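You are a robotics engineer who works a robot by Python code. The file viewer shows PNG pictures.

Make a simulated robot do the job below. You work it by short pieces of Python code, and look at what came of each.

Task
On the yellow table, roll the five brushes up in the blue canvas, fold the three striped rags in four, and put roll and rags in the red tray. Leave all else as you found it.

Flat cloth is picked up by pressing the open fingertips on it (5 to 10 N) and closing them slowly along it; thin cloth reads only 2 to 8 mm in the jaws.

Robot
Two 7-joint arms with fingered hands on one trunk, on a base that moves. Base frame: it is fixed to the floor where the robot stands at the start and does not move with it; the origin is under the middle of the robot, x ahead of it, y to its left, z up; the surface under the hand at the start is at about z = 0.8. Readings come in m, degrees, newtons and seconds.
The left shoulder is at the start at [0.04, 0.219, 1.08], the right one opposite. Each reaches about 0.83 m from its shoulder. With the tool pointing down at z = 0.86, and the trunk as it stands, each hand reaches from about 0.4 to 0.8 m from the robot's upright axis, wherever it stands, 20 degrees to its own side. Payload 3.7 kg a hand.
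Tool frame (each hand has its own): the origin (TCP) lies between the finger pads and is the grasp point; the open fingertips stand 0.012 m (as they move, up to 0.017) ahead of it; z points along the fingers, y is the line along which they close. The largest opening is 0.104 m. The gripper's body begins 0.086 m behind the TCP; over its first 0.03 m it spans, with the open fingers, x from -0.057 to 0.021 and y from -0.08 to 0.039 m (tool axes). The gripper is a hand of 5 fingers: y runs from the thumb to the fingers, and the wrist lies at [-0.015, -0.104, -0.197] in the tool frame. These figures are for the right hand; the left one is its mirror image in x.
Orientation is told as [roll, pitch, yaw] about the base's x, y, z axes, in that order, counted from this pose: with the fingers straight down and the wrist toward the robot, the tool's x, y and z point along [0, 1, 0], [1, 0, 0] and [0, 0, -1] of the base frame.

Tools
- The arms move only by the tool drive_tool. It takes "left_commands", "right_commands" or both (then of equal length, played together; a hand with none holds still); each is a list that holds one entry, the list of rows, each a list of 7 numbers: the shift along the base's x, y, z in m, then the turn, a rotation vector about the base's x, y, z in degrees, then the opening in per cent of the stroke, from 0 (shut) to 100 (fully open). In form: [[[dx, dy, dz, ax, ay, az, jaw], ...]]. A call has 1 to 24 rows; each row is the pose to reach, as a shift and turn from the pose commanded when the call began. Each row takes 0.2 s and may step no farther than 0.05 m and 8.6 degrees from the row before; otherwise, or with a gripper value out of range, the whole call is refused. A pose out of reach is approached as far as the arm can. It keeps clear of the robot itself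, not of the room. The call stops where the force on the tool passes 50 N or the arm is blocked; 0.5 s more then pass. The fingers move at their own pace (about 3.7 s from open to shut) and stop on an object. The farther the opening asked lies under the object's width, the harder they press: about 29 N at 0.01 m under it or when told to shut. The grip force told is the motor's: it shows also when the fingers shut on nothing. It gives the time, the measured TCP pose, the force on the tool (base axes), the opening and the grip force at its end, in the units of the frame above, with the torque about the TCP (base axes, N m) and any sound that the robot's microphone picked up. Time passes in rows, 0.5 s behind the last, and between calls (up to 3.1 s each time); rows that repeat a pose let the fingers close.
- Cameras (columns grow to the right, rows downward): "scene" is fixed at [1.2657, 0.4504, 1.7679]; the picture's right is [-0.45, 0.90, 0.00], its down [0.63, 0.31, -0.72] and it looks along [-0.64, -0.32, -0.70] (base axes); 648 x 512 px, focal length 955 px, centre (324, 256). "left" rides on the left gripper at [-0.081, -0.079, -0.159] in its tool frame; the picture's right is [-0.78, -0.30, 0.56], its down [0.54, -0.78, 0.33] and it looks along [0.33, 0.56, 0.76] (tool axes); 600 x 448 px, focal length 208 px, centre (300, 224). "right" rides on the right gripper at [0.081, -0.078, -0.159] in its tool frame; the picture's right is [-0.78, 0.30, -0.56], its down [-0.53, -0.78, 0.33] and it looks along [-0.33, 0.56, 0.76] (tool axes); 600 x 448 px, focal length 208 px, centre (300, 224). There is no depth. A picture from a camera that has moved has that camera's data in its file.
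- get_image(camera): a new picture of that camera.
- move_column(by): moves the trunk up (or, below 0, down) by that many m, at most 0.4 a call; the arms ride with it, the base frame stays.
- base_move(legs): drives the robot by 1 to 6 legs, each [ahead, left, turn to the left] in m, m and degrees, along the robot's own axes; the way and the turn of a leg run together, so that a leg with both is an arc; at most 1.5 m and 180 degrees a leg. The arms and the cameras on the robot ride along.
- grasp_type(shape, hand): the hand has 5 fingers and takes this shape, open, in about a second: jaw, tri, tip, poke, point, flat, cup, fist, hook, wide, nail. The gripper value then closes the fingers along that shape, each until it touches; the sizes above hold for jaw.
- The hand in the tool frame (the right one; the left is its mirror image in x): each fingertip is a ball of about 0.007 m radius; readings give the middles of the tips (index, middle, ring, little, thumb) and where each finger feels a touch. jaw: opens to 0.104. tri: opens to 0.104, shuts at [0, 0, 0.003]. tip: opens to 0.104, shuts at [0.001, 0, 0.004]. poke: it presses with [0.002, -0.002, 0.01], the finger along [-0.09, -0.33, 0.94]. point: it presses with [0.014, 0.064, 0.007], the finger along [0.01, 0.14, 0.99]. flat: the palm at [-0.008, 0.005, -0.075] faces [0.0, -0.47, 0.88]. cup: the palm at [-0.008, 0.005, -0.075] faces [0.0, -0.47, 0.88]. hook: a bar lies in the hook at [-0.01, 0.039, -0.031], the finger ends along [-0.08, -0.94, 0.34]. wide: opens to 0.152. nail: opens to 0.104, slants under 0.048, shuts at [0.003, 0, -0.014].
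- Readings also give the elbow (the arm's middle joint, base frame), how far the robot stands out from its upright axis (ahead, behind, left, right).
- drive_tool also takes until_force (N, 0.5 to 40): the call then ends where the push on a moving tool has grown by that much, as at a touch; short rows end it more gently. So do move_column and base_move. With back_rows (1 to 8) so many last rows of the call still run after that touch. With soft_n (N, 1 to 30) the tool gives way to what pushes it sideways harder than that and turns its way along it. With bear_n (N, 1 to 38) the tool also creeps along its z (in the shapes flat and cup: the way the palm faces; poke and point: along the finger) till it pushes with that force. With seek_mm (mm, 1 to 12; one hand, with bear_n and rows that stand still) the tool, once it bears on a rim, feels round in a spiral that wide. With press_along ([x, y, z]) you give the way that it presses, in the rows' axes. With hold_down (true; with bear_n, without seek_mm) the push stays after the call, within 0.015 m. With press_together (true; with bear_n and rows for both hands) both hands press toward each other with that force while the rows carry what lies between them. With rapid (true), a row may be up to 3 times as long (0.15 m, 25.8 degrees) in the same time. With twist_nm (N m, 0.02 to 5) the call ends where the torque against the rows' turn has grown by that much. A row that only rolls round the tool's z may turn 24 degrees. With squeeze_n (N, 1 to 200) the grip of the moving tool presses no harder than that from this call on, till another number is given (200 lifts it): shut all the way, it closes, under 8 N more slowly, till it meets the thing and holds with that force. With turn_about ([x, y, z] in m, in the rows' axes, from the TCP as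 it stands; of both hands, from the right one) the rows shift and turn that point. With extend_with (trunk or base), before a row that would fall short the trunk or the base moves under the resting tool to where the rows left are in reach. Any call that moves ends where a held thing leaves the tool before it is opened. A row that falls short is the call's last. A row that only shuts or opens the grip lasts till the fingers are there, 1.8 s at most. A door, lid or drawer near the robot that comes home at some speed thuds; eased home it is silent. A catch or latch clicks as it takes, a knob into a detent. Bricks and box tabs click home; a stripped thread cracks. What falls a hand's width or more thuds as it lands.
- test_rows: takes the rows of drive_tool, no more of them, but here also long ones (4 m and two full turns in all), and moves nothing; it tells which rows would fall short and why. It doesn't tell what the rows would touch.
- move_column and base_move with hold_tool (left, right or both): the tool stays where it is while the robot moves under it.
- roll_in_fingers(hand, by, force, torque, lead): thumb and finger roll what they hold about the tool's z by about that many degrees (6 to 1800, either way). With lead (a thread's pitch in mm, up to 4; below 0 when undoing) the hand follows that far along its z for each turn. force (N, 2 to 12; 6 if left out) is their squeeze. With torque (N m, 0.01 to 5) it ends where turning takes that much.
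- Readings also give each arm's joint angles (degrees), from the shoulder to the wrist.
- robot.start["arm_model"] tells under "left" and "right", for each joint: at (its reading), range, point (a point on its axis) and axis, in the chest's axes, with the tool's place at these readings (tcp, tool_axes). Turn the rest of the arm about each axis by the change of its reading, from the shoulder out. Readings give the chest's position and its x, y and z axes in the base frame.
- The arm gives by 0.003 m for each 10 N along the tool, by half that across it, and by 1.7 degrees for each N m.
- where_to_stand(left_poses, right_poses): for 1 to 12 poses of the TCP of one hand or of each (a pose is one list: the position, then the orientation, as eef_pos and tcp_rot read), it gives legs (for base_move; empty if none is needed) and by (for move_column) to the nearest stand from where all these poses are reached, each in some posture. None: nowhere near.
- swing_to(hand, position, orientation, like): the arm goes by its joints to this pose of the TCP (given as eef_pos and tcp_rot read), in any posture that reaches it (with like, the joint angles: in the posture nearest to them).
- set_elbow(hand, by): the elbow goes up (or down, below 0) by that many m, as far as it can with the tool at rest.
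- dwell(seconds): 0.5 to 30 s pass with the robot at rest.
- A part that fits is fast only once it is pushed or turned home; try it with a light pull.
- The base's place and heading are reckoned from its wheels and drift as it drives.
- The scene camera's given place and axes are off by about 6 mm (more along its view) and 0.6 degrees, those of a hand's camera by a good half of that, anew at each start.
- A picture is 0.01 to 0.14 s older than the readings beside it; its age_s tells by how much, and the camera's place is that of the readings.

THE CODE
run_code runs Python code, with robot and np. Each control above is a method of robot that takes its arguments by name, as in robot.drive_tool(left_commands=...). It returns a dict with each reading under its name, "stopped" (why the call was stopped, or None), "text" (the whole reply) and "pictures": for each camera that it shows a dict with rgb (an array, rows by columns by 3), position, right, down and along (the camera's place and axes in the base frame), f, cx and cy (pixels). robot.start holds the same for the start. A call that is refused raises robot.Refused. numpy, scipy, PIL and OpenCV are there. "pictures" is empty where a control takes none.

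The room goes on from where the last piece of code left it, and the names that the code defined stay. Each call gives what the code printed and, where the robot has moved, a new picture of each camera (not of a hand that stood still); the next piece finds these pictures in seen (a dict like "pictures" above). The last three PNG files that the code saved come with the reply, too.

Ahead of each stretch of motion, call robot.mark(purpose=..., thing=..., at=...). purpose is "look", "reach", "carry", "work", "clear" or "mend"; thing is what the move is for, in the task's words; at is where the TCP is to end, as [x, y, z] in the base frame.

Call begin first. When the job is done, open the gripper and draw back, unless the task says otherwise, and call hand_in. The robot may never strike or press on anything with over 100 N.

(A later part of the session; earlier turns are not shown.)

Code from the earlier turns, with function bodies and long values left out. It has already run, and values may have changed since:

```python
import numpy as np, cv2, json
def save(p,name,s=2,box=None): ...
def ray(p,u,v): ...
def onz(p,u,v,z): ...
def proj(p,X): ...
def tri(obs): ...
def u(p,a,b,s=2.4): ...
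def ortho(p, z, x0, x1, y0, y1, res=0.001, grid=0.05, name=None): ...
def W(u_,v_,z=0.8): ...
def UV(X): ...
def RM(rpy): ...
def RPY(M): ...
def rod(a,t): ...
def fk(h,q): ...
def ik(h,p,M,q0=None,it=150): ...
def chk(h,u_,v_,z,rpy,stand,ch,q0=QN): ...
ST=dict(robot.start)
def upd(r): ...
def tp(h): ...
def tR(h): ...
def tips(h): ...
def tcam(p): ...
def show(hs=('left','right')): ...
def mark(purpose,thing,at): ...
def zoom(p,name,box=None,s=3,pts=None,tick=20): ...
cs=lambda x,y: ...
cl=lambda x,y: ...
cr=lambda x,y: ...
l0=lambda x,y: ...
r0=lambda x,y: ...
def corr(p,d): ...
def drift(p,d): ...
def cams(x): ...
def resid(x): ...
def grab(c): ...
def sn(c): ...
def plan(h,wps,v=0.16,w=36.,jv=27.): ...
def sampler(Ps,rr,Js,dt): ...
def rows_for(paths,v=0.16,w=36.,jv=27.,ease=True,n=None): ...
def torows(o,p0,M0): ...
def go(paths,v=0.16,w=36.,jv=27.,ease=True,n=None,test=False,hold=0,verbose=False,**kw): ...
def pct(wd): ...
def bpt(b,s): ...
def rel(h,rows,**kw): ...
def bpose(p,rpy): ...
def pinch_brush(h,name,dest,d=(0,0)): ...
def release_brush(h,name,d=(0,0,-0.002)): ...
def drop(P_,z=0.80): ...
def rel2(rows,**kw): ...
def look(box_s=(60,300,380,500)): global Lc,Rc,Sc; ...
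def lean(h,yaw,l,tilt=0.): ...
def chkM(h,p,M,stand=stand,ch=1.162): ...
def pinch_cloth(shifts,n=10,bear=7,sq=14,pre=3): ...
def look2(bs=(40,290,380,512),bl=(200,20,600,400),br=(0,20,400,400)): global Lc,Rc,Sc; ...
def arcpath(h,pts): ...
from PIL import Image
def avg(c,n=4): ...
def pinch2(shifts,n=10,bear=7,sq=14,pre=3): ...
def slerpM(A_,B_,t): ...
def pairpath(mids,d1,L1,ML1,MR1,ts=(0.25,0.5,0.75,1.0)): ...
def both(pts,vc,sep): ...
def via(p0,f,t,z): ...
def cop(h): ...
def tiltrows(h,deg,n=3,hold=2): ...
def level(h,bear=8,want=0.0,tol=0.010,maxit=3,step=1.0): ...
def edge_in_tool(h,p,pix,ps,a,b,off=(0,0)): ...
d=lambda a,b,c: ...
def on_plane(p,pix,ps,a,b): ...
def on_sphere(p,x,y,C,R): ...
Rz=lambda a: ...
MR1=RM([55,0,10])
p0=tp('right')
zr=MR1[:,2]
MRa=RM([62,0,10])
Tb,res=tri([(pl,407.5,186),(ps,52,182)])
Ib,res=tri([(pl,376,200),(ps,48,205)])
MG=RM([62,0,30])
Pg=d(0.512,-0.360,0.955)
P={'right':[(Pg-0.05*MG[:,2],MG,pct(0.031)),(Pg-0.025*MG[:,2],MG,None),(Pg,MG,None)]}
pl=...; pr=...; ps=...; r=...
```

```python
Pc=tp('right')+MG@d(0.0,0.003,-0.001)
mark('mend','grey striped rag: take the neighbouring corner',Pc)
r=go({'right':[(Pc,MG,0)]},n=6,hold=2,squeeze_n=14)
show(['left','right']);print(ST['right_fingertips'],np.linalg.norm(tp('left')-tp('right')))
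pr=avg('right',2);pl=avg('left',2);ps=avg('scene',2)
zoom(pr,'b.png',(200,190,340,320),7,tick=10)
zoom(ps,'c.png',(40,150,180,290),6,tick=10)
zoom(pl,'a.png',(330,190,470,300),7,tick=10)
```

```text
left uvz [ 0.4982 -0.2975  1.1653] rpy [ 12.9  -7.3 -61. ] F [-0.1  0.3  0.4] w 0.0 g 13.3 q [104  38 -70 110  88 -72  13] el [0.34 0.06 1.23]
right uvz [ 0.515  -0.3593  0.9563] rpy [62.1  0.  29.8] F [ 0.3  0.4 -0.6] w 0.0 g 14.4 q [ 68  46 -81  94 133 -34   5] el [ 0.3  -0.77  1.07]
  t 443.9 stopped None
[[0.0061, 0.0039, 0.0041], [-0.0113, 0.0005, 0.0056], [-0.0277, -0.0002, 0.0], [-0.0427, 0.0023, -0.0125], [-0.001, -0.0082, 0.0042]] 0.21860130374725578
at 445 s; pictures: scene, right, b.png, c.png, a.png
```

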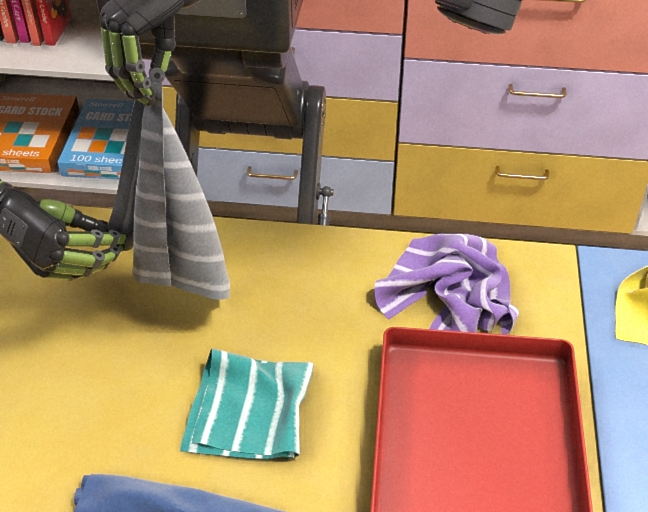

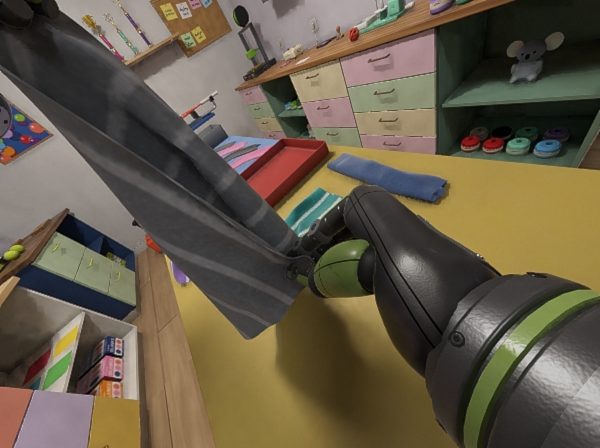

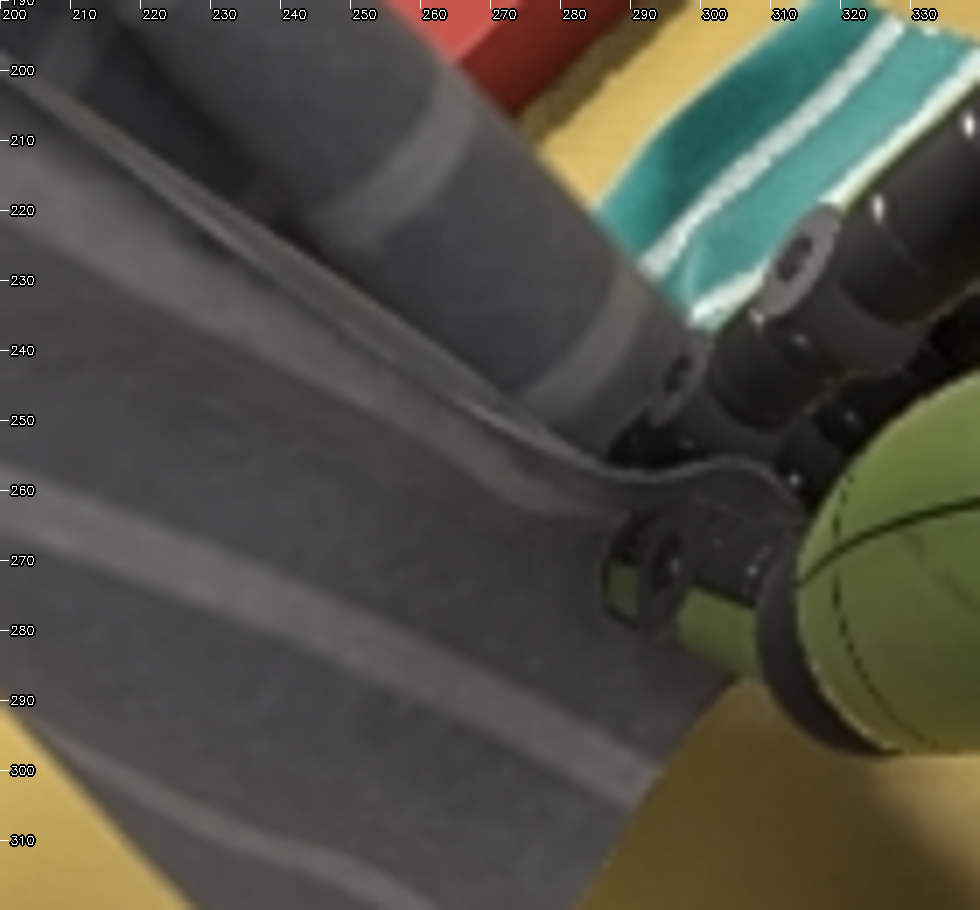

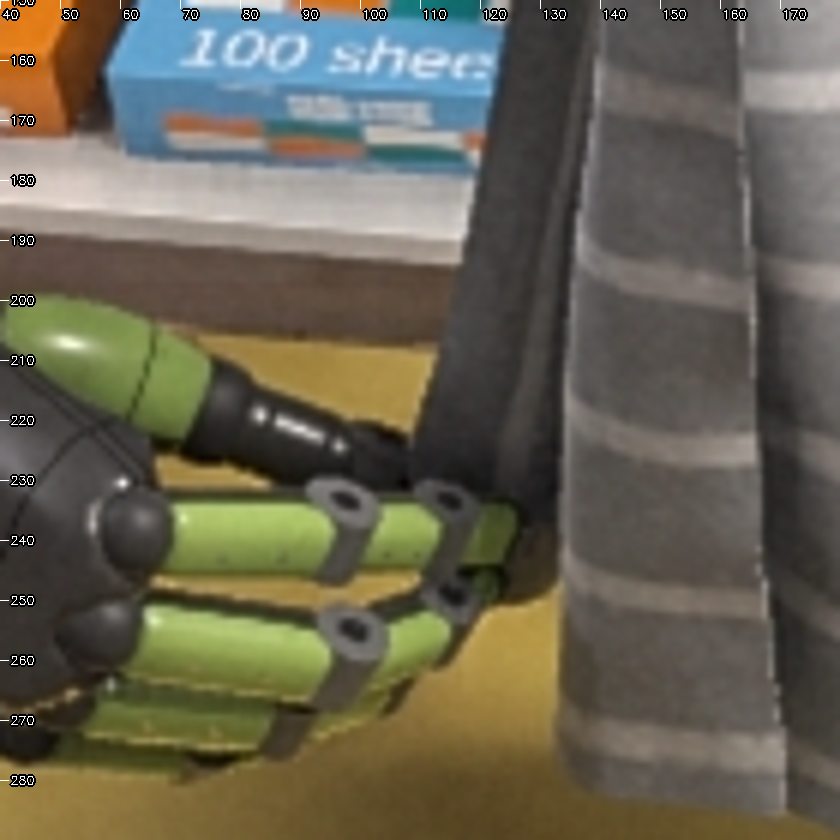

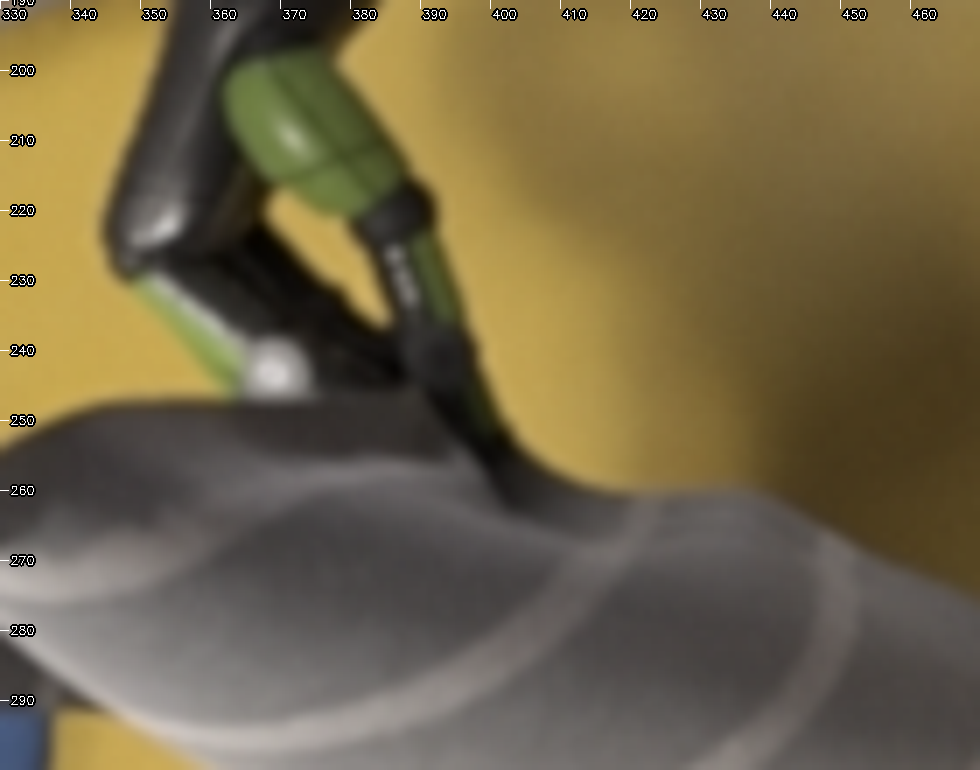

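```python
vc=-0.41;sep=0.217
P=pairpath([(0.525,-0.35,1.085),(0.555,-0.375,1.10),(0.59,-0.397,1.105),(0.625,vc,1.10)],(0,-1,0),sep,lean('left',-14,18),lean('right',14,18))
r=go(P,test=True)
if 'every row' in r['text']:
    mark('work','grey striped rag: spread it between the hands',(0.625,vc,1.10))
    r=go(P,v=0.13)
    show(['left','right'])
    pl=avg('left',1);pr=avg('right',1); ps=avg('scene',1)
    zoom(pl,'a.png',(250,20,580,380),2.8)
    zoom(pr,'b.png',(20,20,350,380),2.8)
```

```text
12 rows: every row is in reach
left fingertips at the last pose, as now bent (base frame): [[0.691, -0.081, 1.097], [0.689, -0.067, 1.096], [0.687, -0.049, 1.1], [0.682, -0.036, 1.114], [0.681, -0.076, 1.093]]
right fingertips at the last pose, as now bent (base frame): [[0.763, -0.276, 1.095], [0.77, -0.292, 1.096], [0.776, -0.306, 1.102], [0.782, -0.319, 1.116], [0.757, -0.287, 1.094]]
left uvz [ 0.6248 -0.3009  1.0999] rpy [  4.6 -17.7 -14.9] F [-0.   0.2  0.3] w 0.0 g 13.5 q [ 98  28 -82 101  50 -75  61] el [0.37 0.01 1.2 ]
right uvz [ 0.6251 -0.518   1.0988] rpy [ -4.5 -17.   14.8] F [-0.4  0.   0. ] w 0.0 g 13.5 q [ 116   50 -104  107   63  -55   54] el [ 0.29 -0.79  1.25]
  t 448.7 stopped None
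at 450 s; pictures: scene, right, left, a.png, b.png
```

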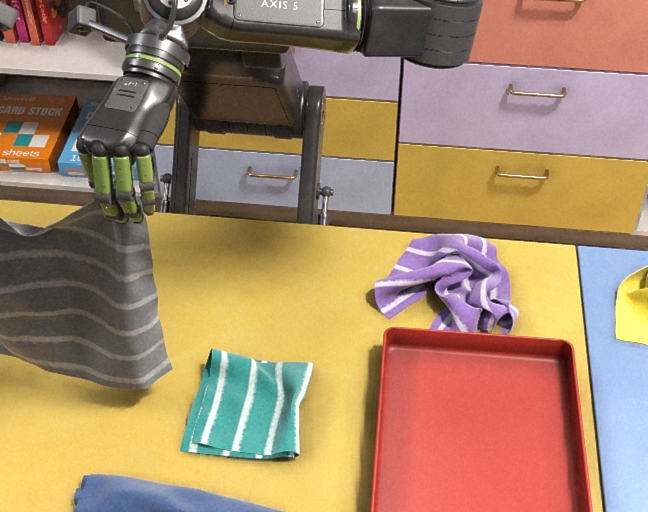

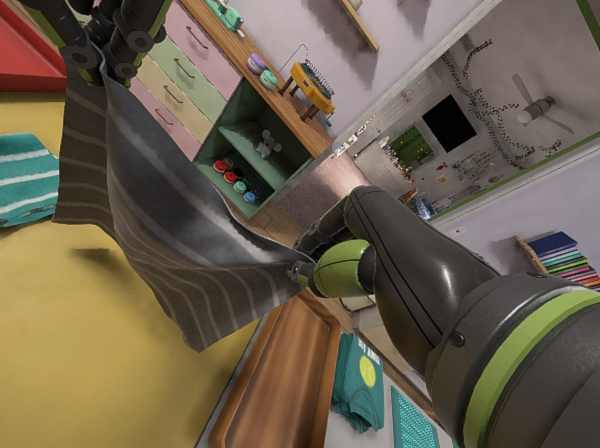

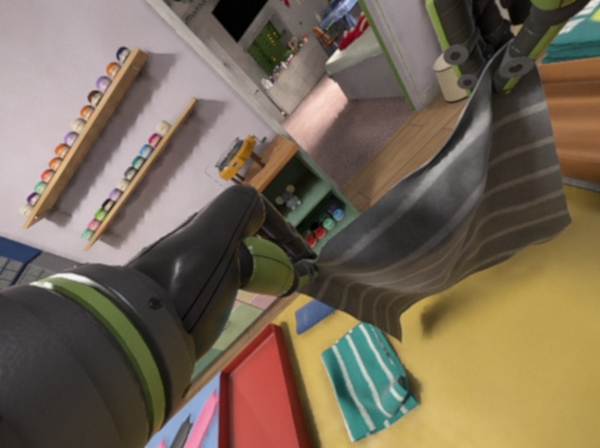

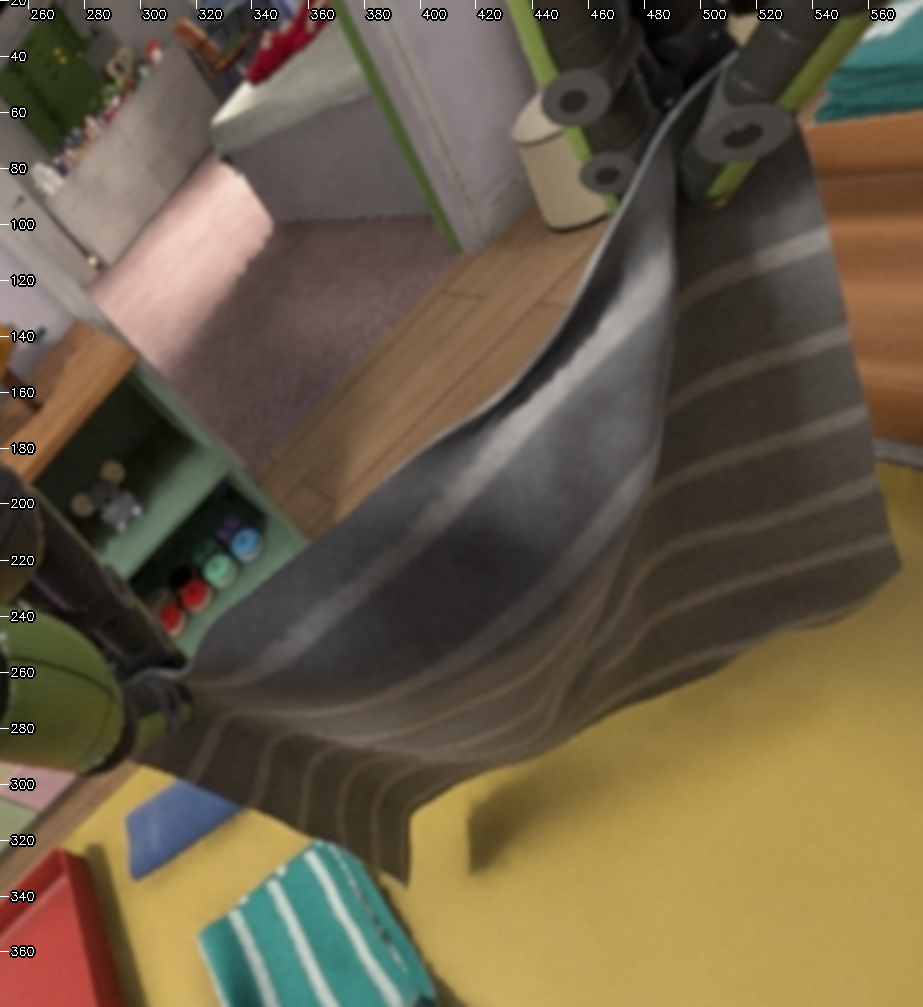

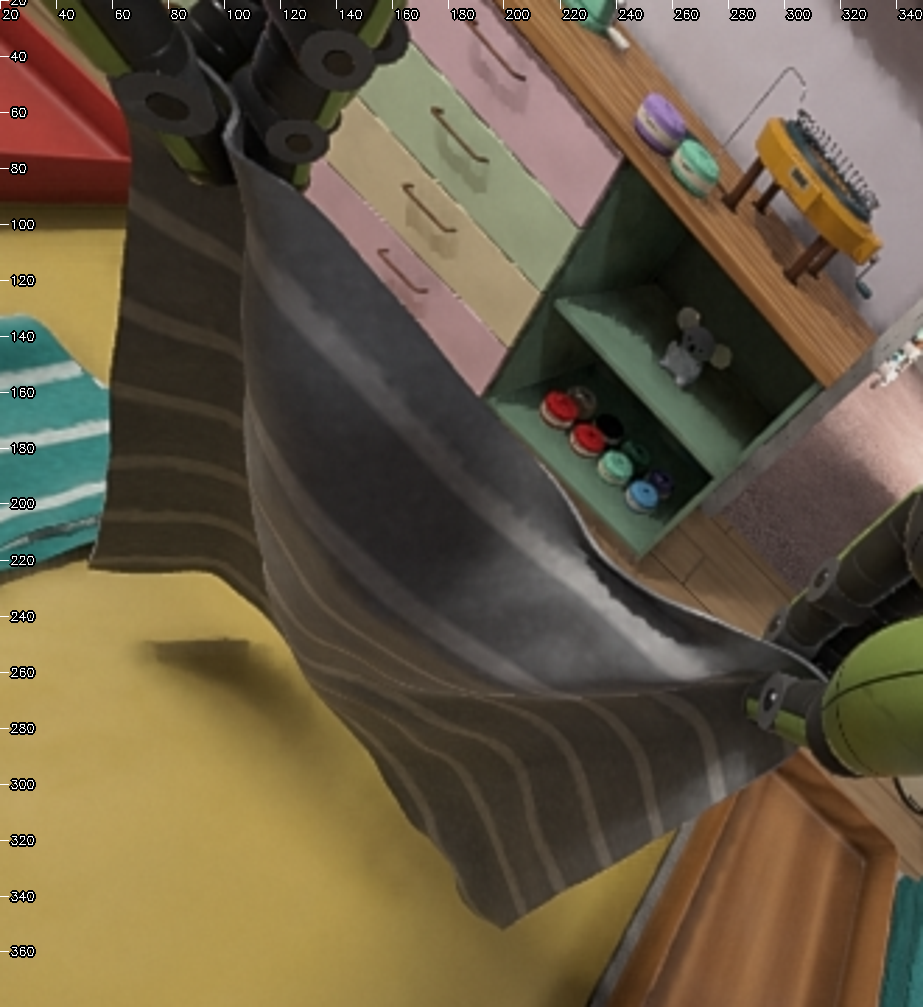

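```python
P=both([(0.63,1.095,14,16),(0.59,1.055,15,12),(0.51,0.985,20,5),(0.425,0.92,26,0)],vc,0.223)
r=go(P,test=True)
if 'every row' in r['text']:
    mark('work','grey striped rag: lay its lower half flat',(0.425,vc,0.92))
    r=go(P,v=0.12)
    show(['left','right'])
    pl=avg('left',2);pr=avg('right',2); ps=avg('scene',3)
    zoom(pl,'a.png',(250,0,550,300),3.3)
    zoom(pr,'b.png',(80,0,380,300),3.3)
    zoom(ps,'c.png',(0,150,260,450),4)
```

```text
10 rows: every row is in reach
left fingertips at the last pose, as now bent (base frame): [[0.5, -0.145, 0.916], [0.501, -0.131, 0.915], [0.503, -0.113, 0.918], [0.506, -0.098, 0.931], [0.49, -0.139, 0.916]]
right fingertips at the last pose, as now bent (base frame): [[0.574, -0.345, 0.916], [0.583, -0.36, 0.917], [0.593, -0.371, 0.921], [0.605, -0.381, 0.934], [0.569, -0.358, 0.917]]
left uvz [ 0.4249 -0.2985  0.9201] rpy [ -0.2   0.4 -25.6] F [0.1 0.2 0.3] w 0.0 g 14.1 q [ 82  36 -91 133  46 -78  74] el [0.35 0.05 1.12]
right uvz [ 0.4247 -0.5214  0.9201] rpy [-0.1 -0.3 25.8] F [-0.2  0.2 -0.1] w 0.0 g 14.3 q [ 103   67 -115  139   51  -54   59] el [ 0.22 -0.84  1.18]
  t 454.3 stopped None
at 455 s; pictures: scene, right, left, a.png, b.png, c.png
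```

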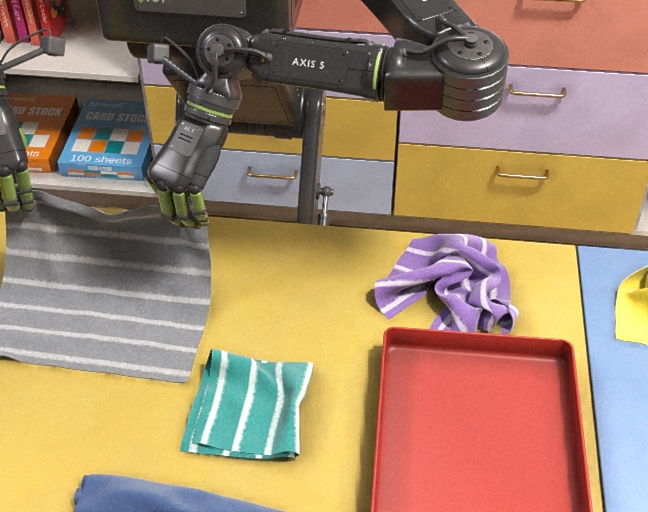

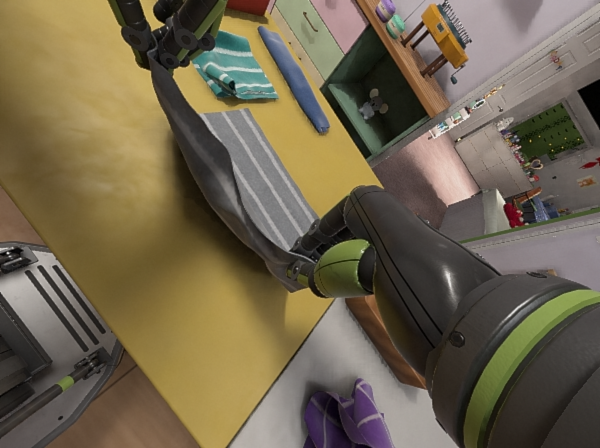

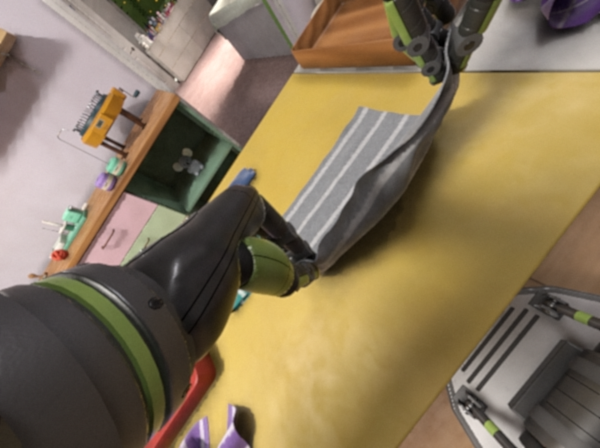

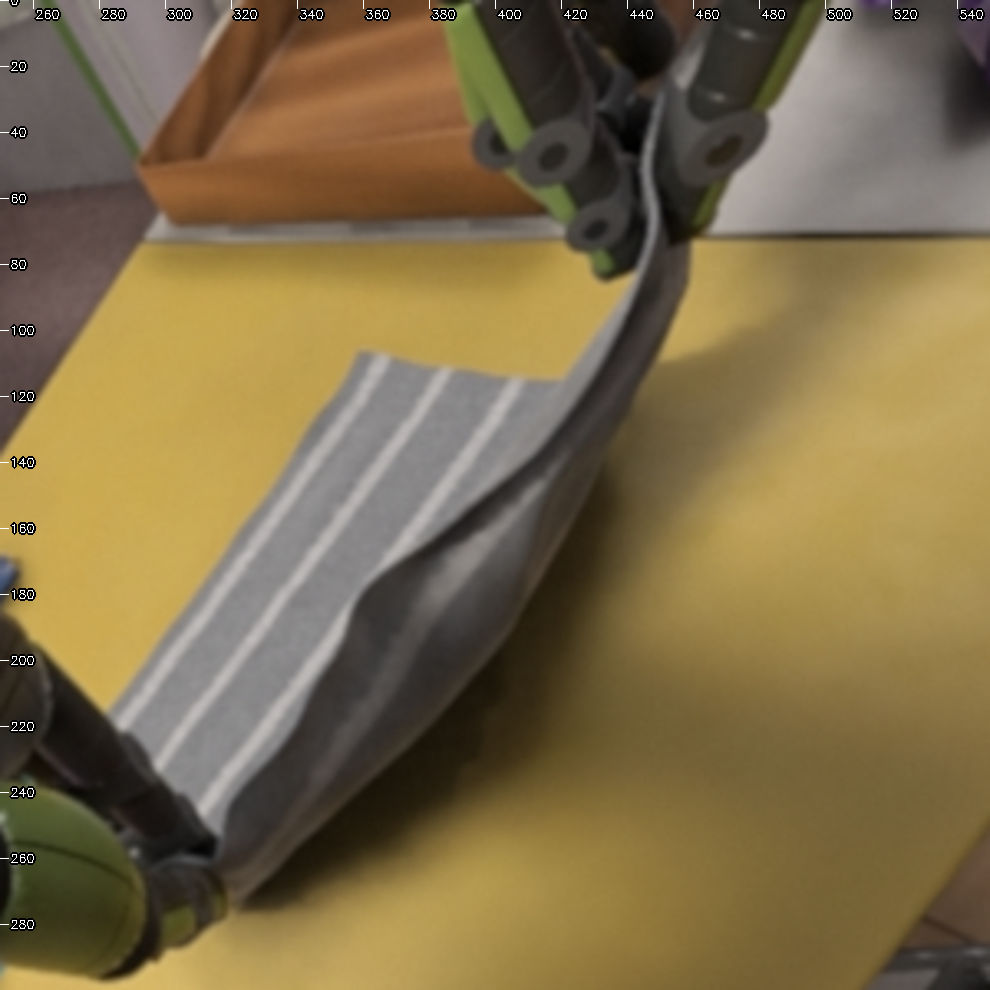

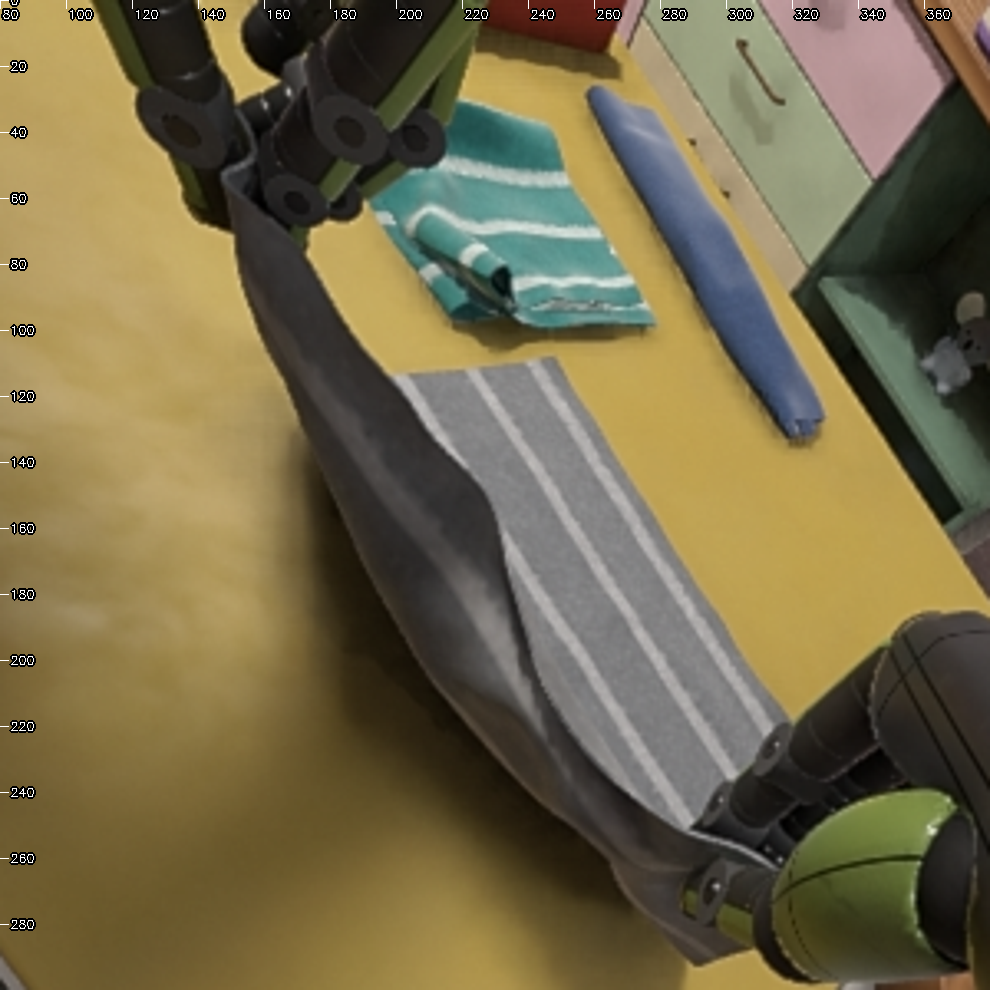

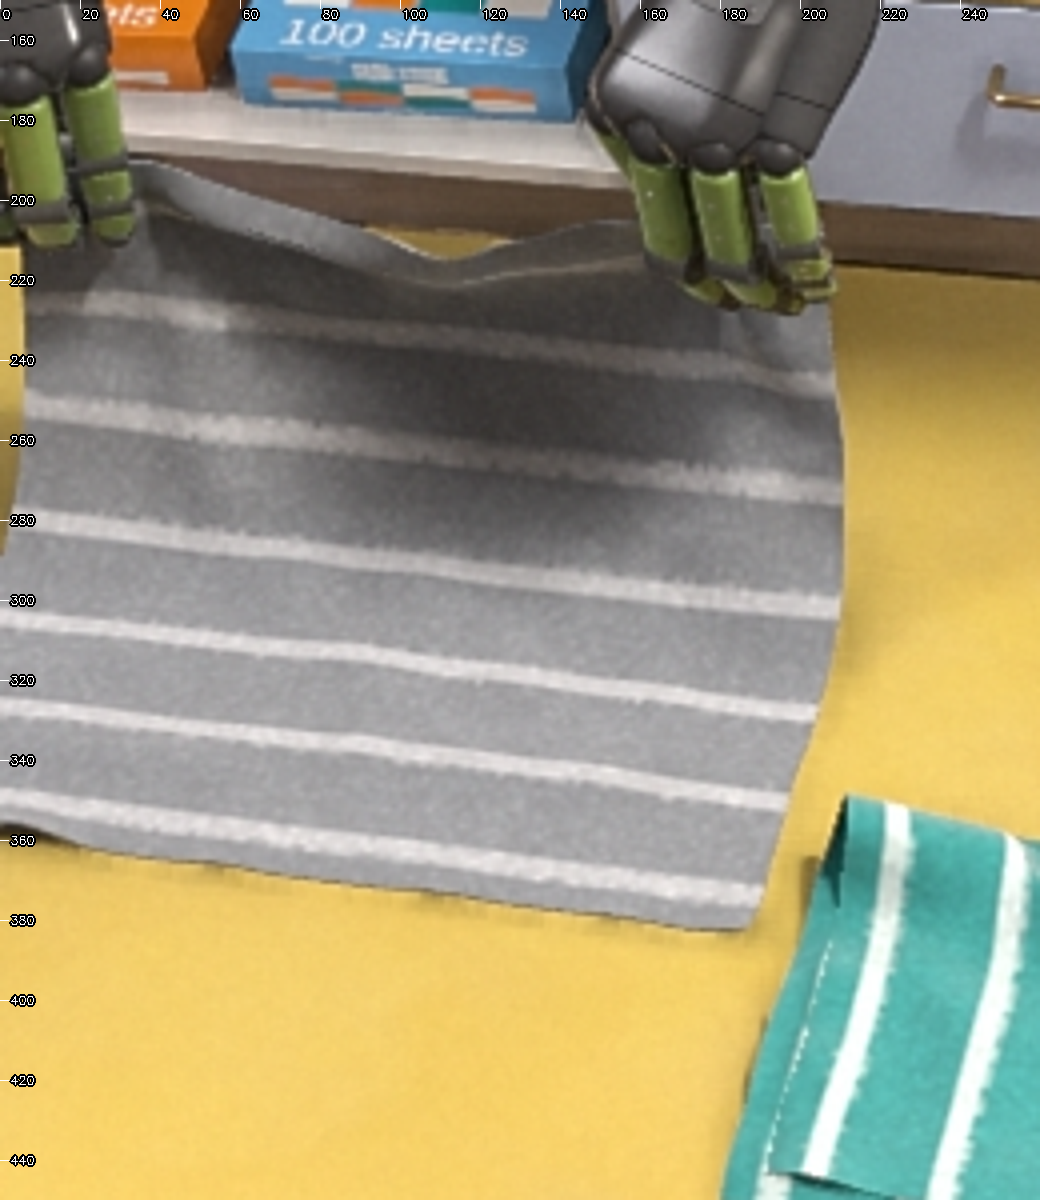

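```python
for x,y in [(187,382),(197,350),(204,328),(100,372),(0,356)]: print((x,y),onz(ps,x,y,0.7995).round(4))
print('left cam: right corner',onz(pl,358.5,106.5,0.7995).round(4),onz(pl,387,111,0.7995).round(4),onz(pl,408,114,0.7995).round(4))
print('right cam: left corner',onz(pr,247.5,108,0.7995).round(4), onz(pr,319,218,0.7995).round(4))
# side edges near the top, against the pinch points
for nm,(x,y),u_ in [('left edge',(207.5,226),0.43),('left edge s2',(209,246),0.43),('right edge',(5.5,213),0.43),('right s2',(6,226),0.43)]:
    o,dd=ray(ps,x,y);print(nm,(o+dd*(u_-o[0])/dd[0]).round(4))
print(tp('left'),tp('right'))
```

```text
(187, 382) [ 0.6054 -0.2638  0.7995]
(197, 350) [ 0.5516 -0.263   0.7995]
(204, 328) [ 0.5125 -0.2623  0.7995]
(100, 372) [ 0.6037 -0.379   0.7995]
(0, 356) [ 0.5943 -0.5171  0.7995]
left cam: right corner [ 0.6106 -0.5596  0.7995] [ 0.5478 -0.5583  0.7995] [ 0.5095 -0.5581  0.7995]
right cam: left corner [ 0.6066 -0.2735  0.7995] [ 0.6015 -0.5181  0.7995]
left edge [ 0.43   -0.2657  0.9104]
left edge s2 [ 0.43   -0.2669  0.8736]
right edge [ 0.43   -0.5471  0.902 ]
right s2 [ 0.43   -0.5524  0.8774]
[ 0.42491565 -0.29851712  0.9201    ] [ 0.42465041 -0.52135259  0.9201    ]
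at 455 s; pictures: none, as the robot has not moved
```

```python
fl=(0.588,-0.291);fr=(0.590,-0.514)
P={}
for h,f,sg in [('left',fl,-1),('right',fr,1)]:
    p0=tp(h)
    P[h]=[(via(p0,f,t,z),lean(h,sg*y,l),None) for t,z,y,l in [(0.22,0.908,23,-3),(0.55,0.885,18,-8),(0.84,0.848,15,-13),(1.0,0.822,14,-16)]]
r=go(P,test=True)
if 'every row' in r['text']:
    mark('work','grey striped rag: first fold',(0.59,-0.403,0.822))
    r=go(P,v=0.11)
    show(['left','right'])
    pl=avg('left',2);pr=avg('right',2); ps=avg('scene',3)
    zoom(pl,'a.png',(200,50,600,420),2.5)
    zoom(pr,'b.png',(0,30,400,420),2.5)
    zoom(ps,'c.png',(0,200,260,450),4)
```

```text
8 rows: every row is in reach
left fingertips at the last pose, as now bent (base frame): [[0.652, -0.084, 0.819], [0.649, -0.071, 0.817], [0.648, -0.052, 0.819], [0.651, -0.036, 0.83], [0.641, -0.08, 0.82]]
right fingertips at the last pose, as now bent (base frame): [[0.727, -0.284, 0.817], [0.733, -0.301, 0.818], [0.742, -0.313, 0.821], [0.756, -0.324, 0.832], [0.721, -0.296, 0.821]]
left uvz [ 0.588  -0.2903  0.8217] rpy [ -3.9  15.  -14.9] F [-0.2  0.2  0.3] w 0.0 g 14.2 q [ 76  23 -91  80  64 -64  50] el [ 0.38 -0.01  1.09]
right uvz [ 0.5902 -0.5148  0.8226] rpy [ 4.  15.4 14.8] F [-0.2  0.1  0.1] w 0.0 g 14.5 q [  91   38 -115   85   82  -46   40] el [ 0.35 -0.74  1.16]
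  t 458.2 stopped None
at 458 s; pictures: scene, right, left, a.png, b.png, c.png
```

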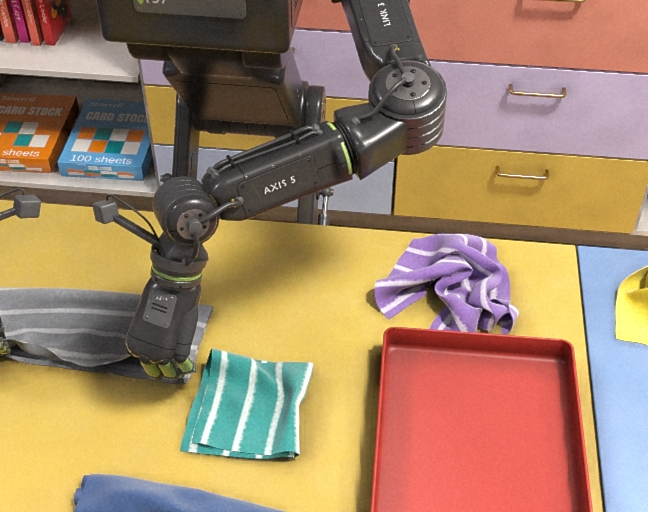

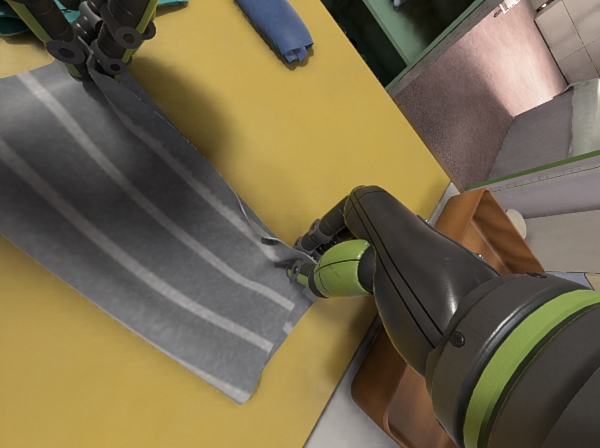

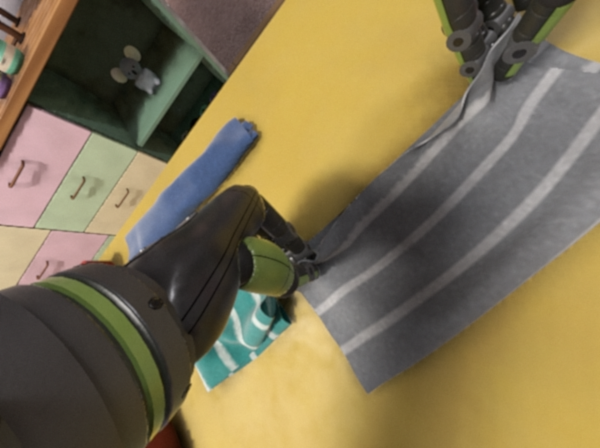

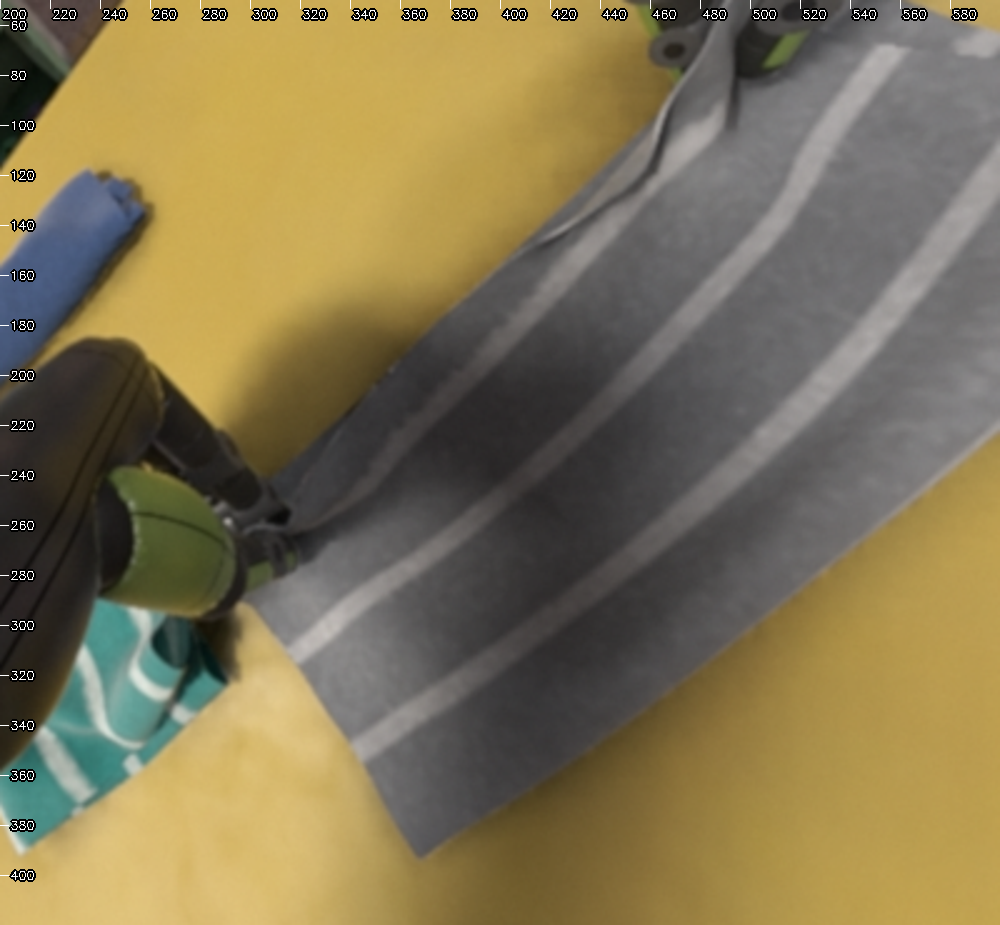

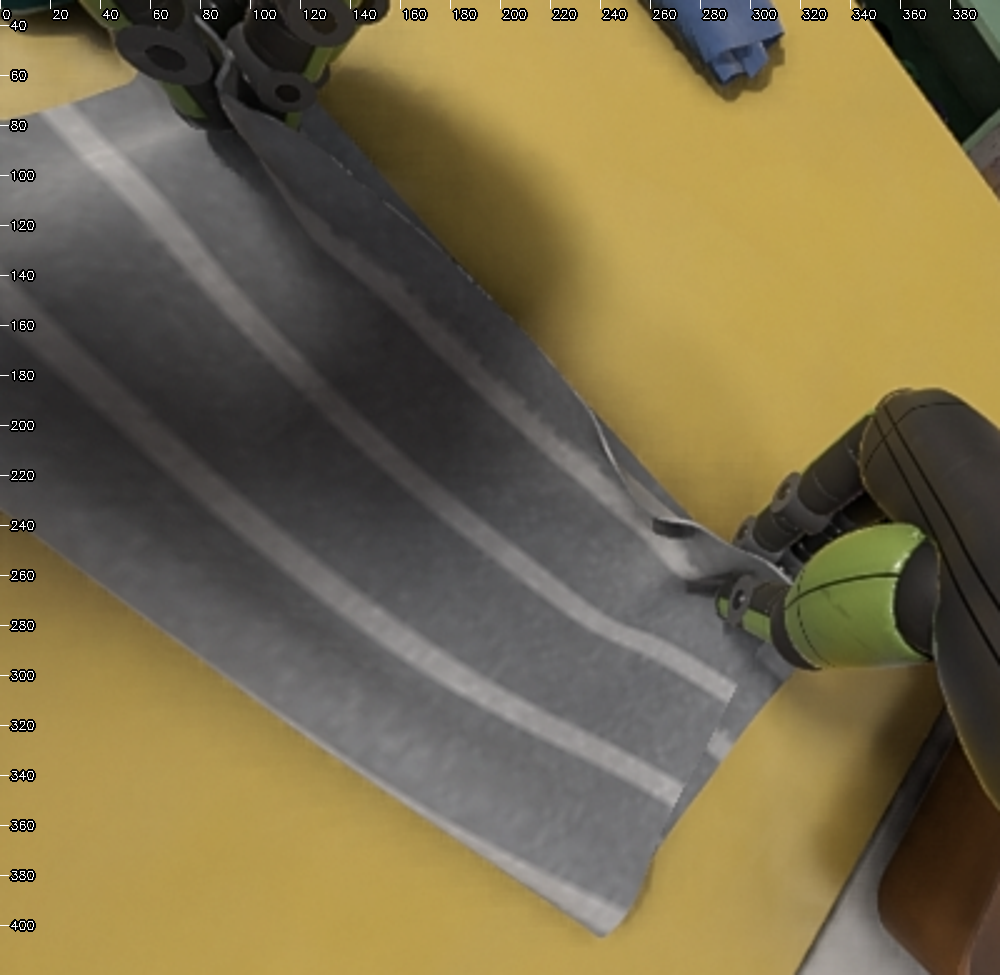

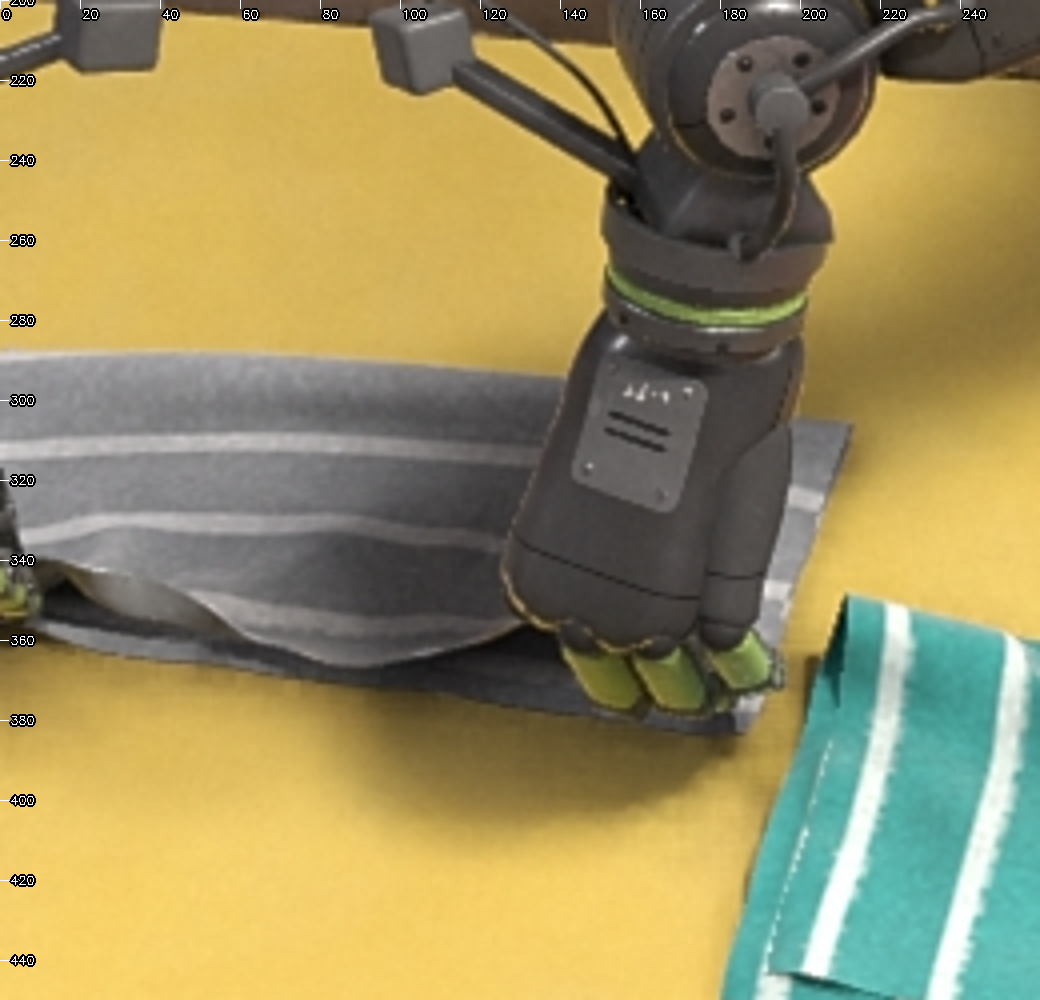

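```python
pL,pR=tp('left'),tp('right');ML,MR=tR('left'),tR('right')
P2={'left':[(pL+d(0.010,0,-0.001),ML,pct(0.018)),(pL+d(0.02,0,0.003),ML,pct(0.030)),(pL+d(0.042,0,0.012),ML,None)],
    'right':[(pR+d(0.010,0,-0.001),MR,pct(0.018)),(pR+d(0.02,0,0.003),MR,pct(0.030)),(pR+d(0.042,0,0.012),MR,None)]}
mark('clear','grey striped rag',pR+d(0.042,0,0.012))
r=go(P2,n=9)
pL,pR=tp('left'),tp('right')
P3={'left':[(pL+d(0.005,0.012,0.045),ML,None),((0.55,-0.17,0.93),RM([0,0,-25]),None),((0.441,-0.02,0.90),RM([0,0,-41]),pct(0.030))],
    'right':[(pR+d(0.003,0,0.04),MR,None),((0.585,-0.522,0.895),RM([0,4,50]),None),((0.537,-0.53,0.872),lean('right',90,0,0),pct(0.030))]}
r=go(P3,test=True)
if 'every row' in r['text']:
    mark('reach','grey striped rag, end of the strip',(0.537,-0.53,0.872))
    r=go(P3)
    show(['left','right'])
    pl=avg('left',3);pr=avg('right',5); ps=avg('scene',3)
    im=ortho(pr,0.801,0.44,0.66,-0.60,-0.38,res=0.00025,grid=0.02)
    im=np.clip((im.astype(float)-60)*1.8,0,255).astype(np.uint8);Image.fromarray(im).save('a.png')
    zoom(pl,'b.png',(290,0,450,150),6,tick=10)
    zoom(ps,'c.png',(0,200,260,450),4)
```

```text
14 rows: every row is in reach
left fingertips at the last pose, as now bent (base frame): [[0.441, 0.114, 0.896], [0.447, 0.13, 0.896], [0.453, 0.145, 0.899], [0.461, 0.159, 0.912], [0.401, 0.136, 0.897]]
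right fingertips at the last pose, as now bent (base frame): [[0.668, -0.304, 0.868], [0.684, -0.298, 0.868], [0.699, -0.293, 0.872], [0.713, -0.286, 0.884], [0.689, -0.344, 0.869]]
left uvz [ 0.4414 -0.0194  0.8997] rpy [ -0.1  -0.2 -40.7] F [-0.2  0.4  0.4] w 0.0297 g 0.0 q [ 76  88 -88 120  90 -43 -12] el [0.12 0.2  1.15]
right uvz [ 0.5364 -0.5292  0.8725] rpy [ 0.   0.2 90. ] F [-0.2  0.2  0. ] w 0.03 g 0.1 q [ 82  49 -94  84 120 -60 -67] el [ 0.3  -0.78  1.13]
  t 465.2 stopped None
at 465 s; pictures: scene, right, left, a.png, b.png, c.png
```

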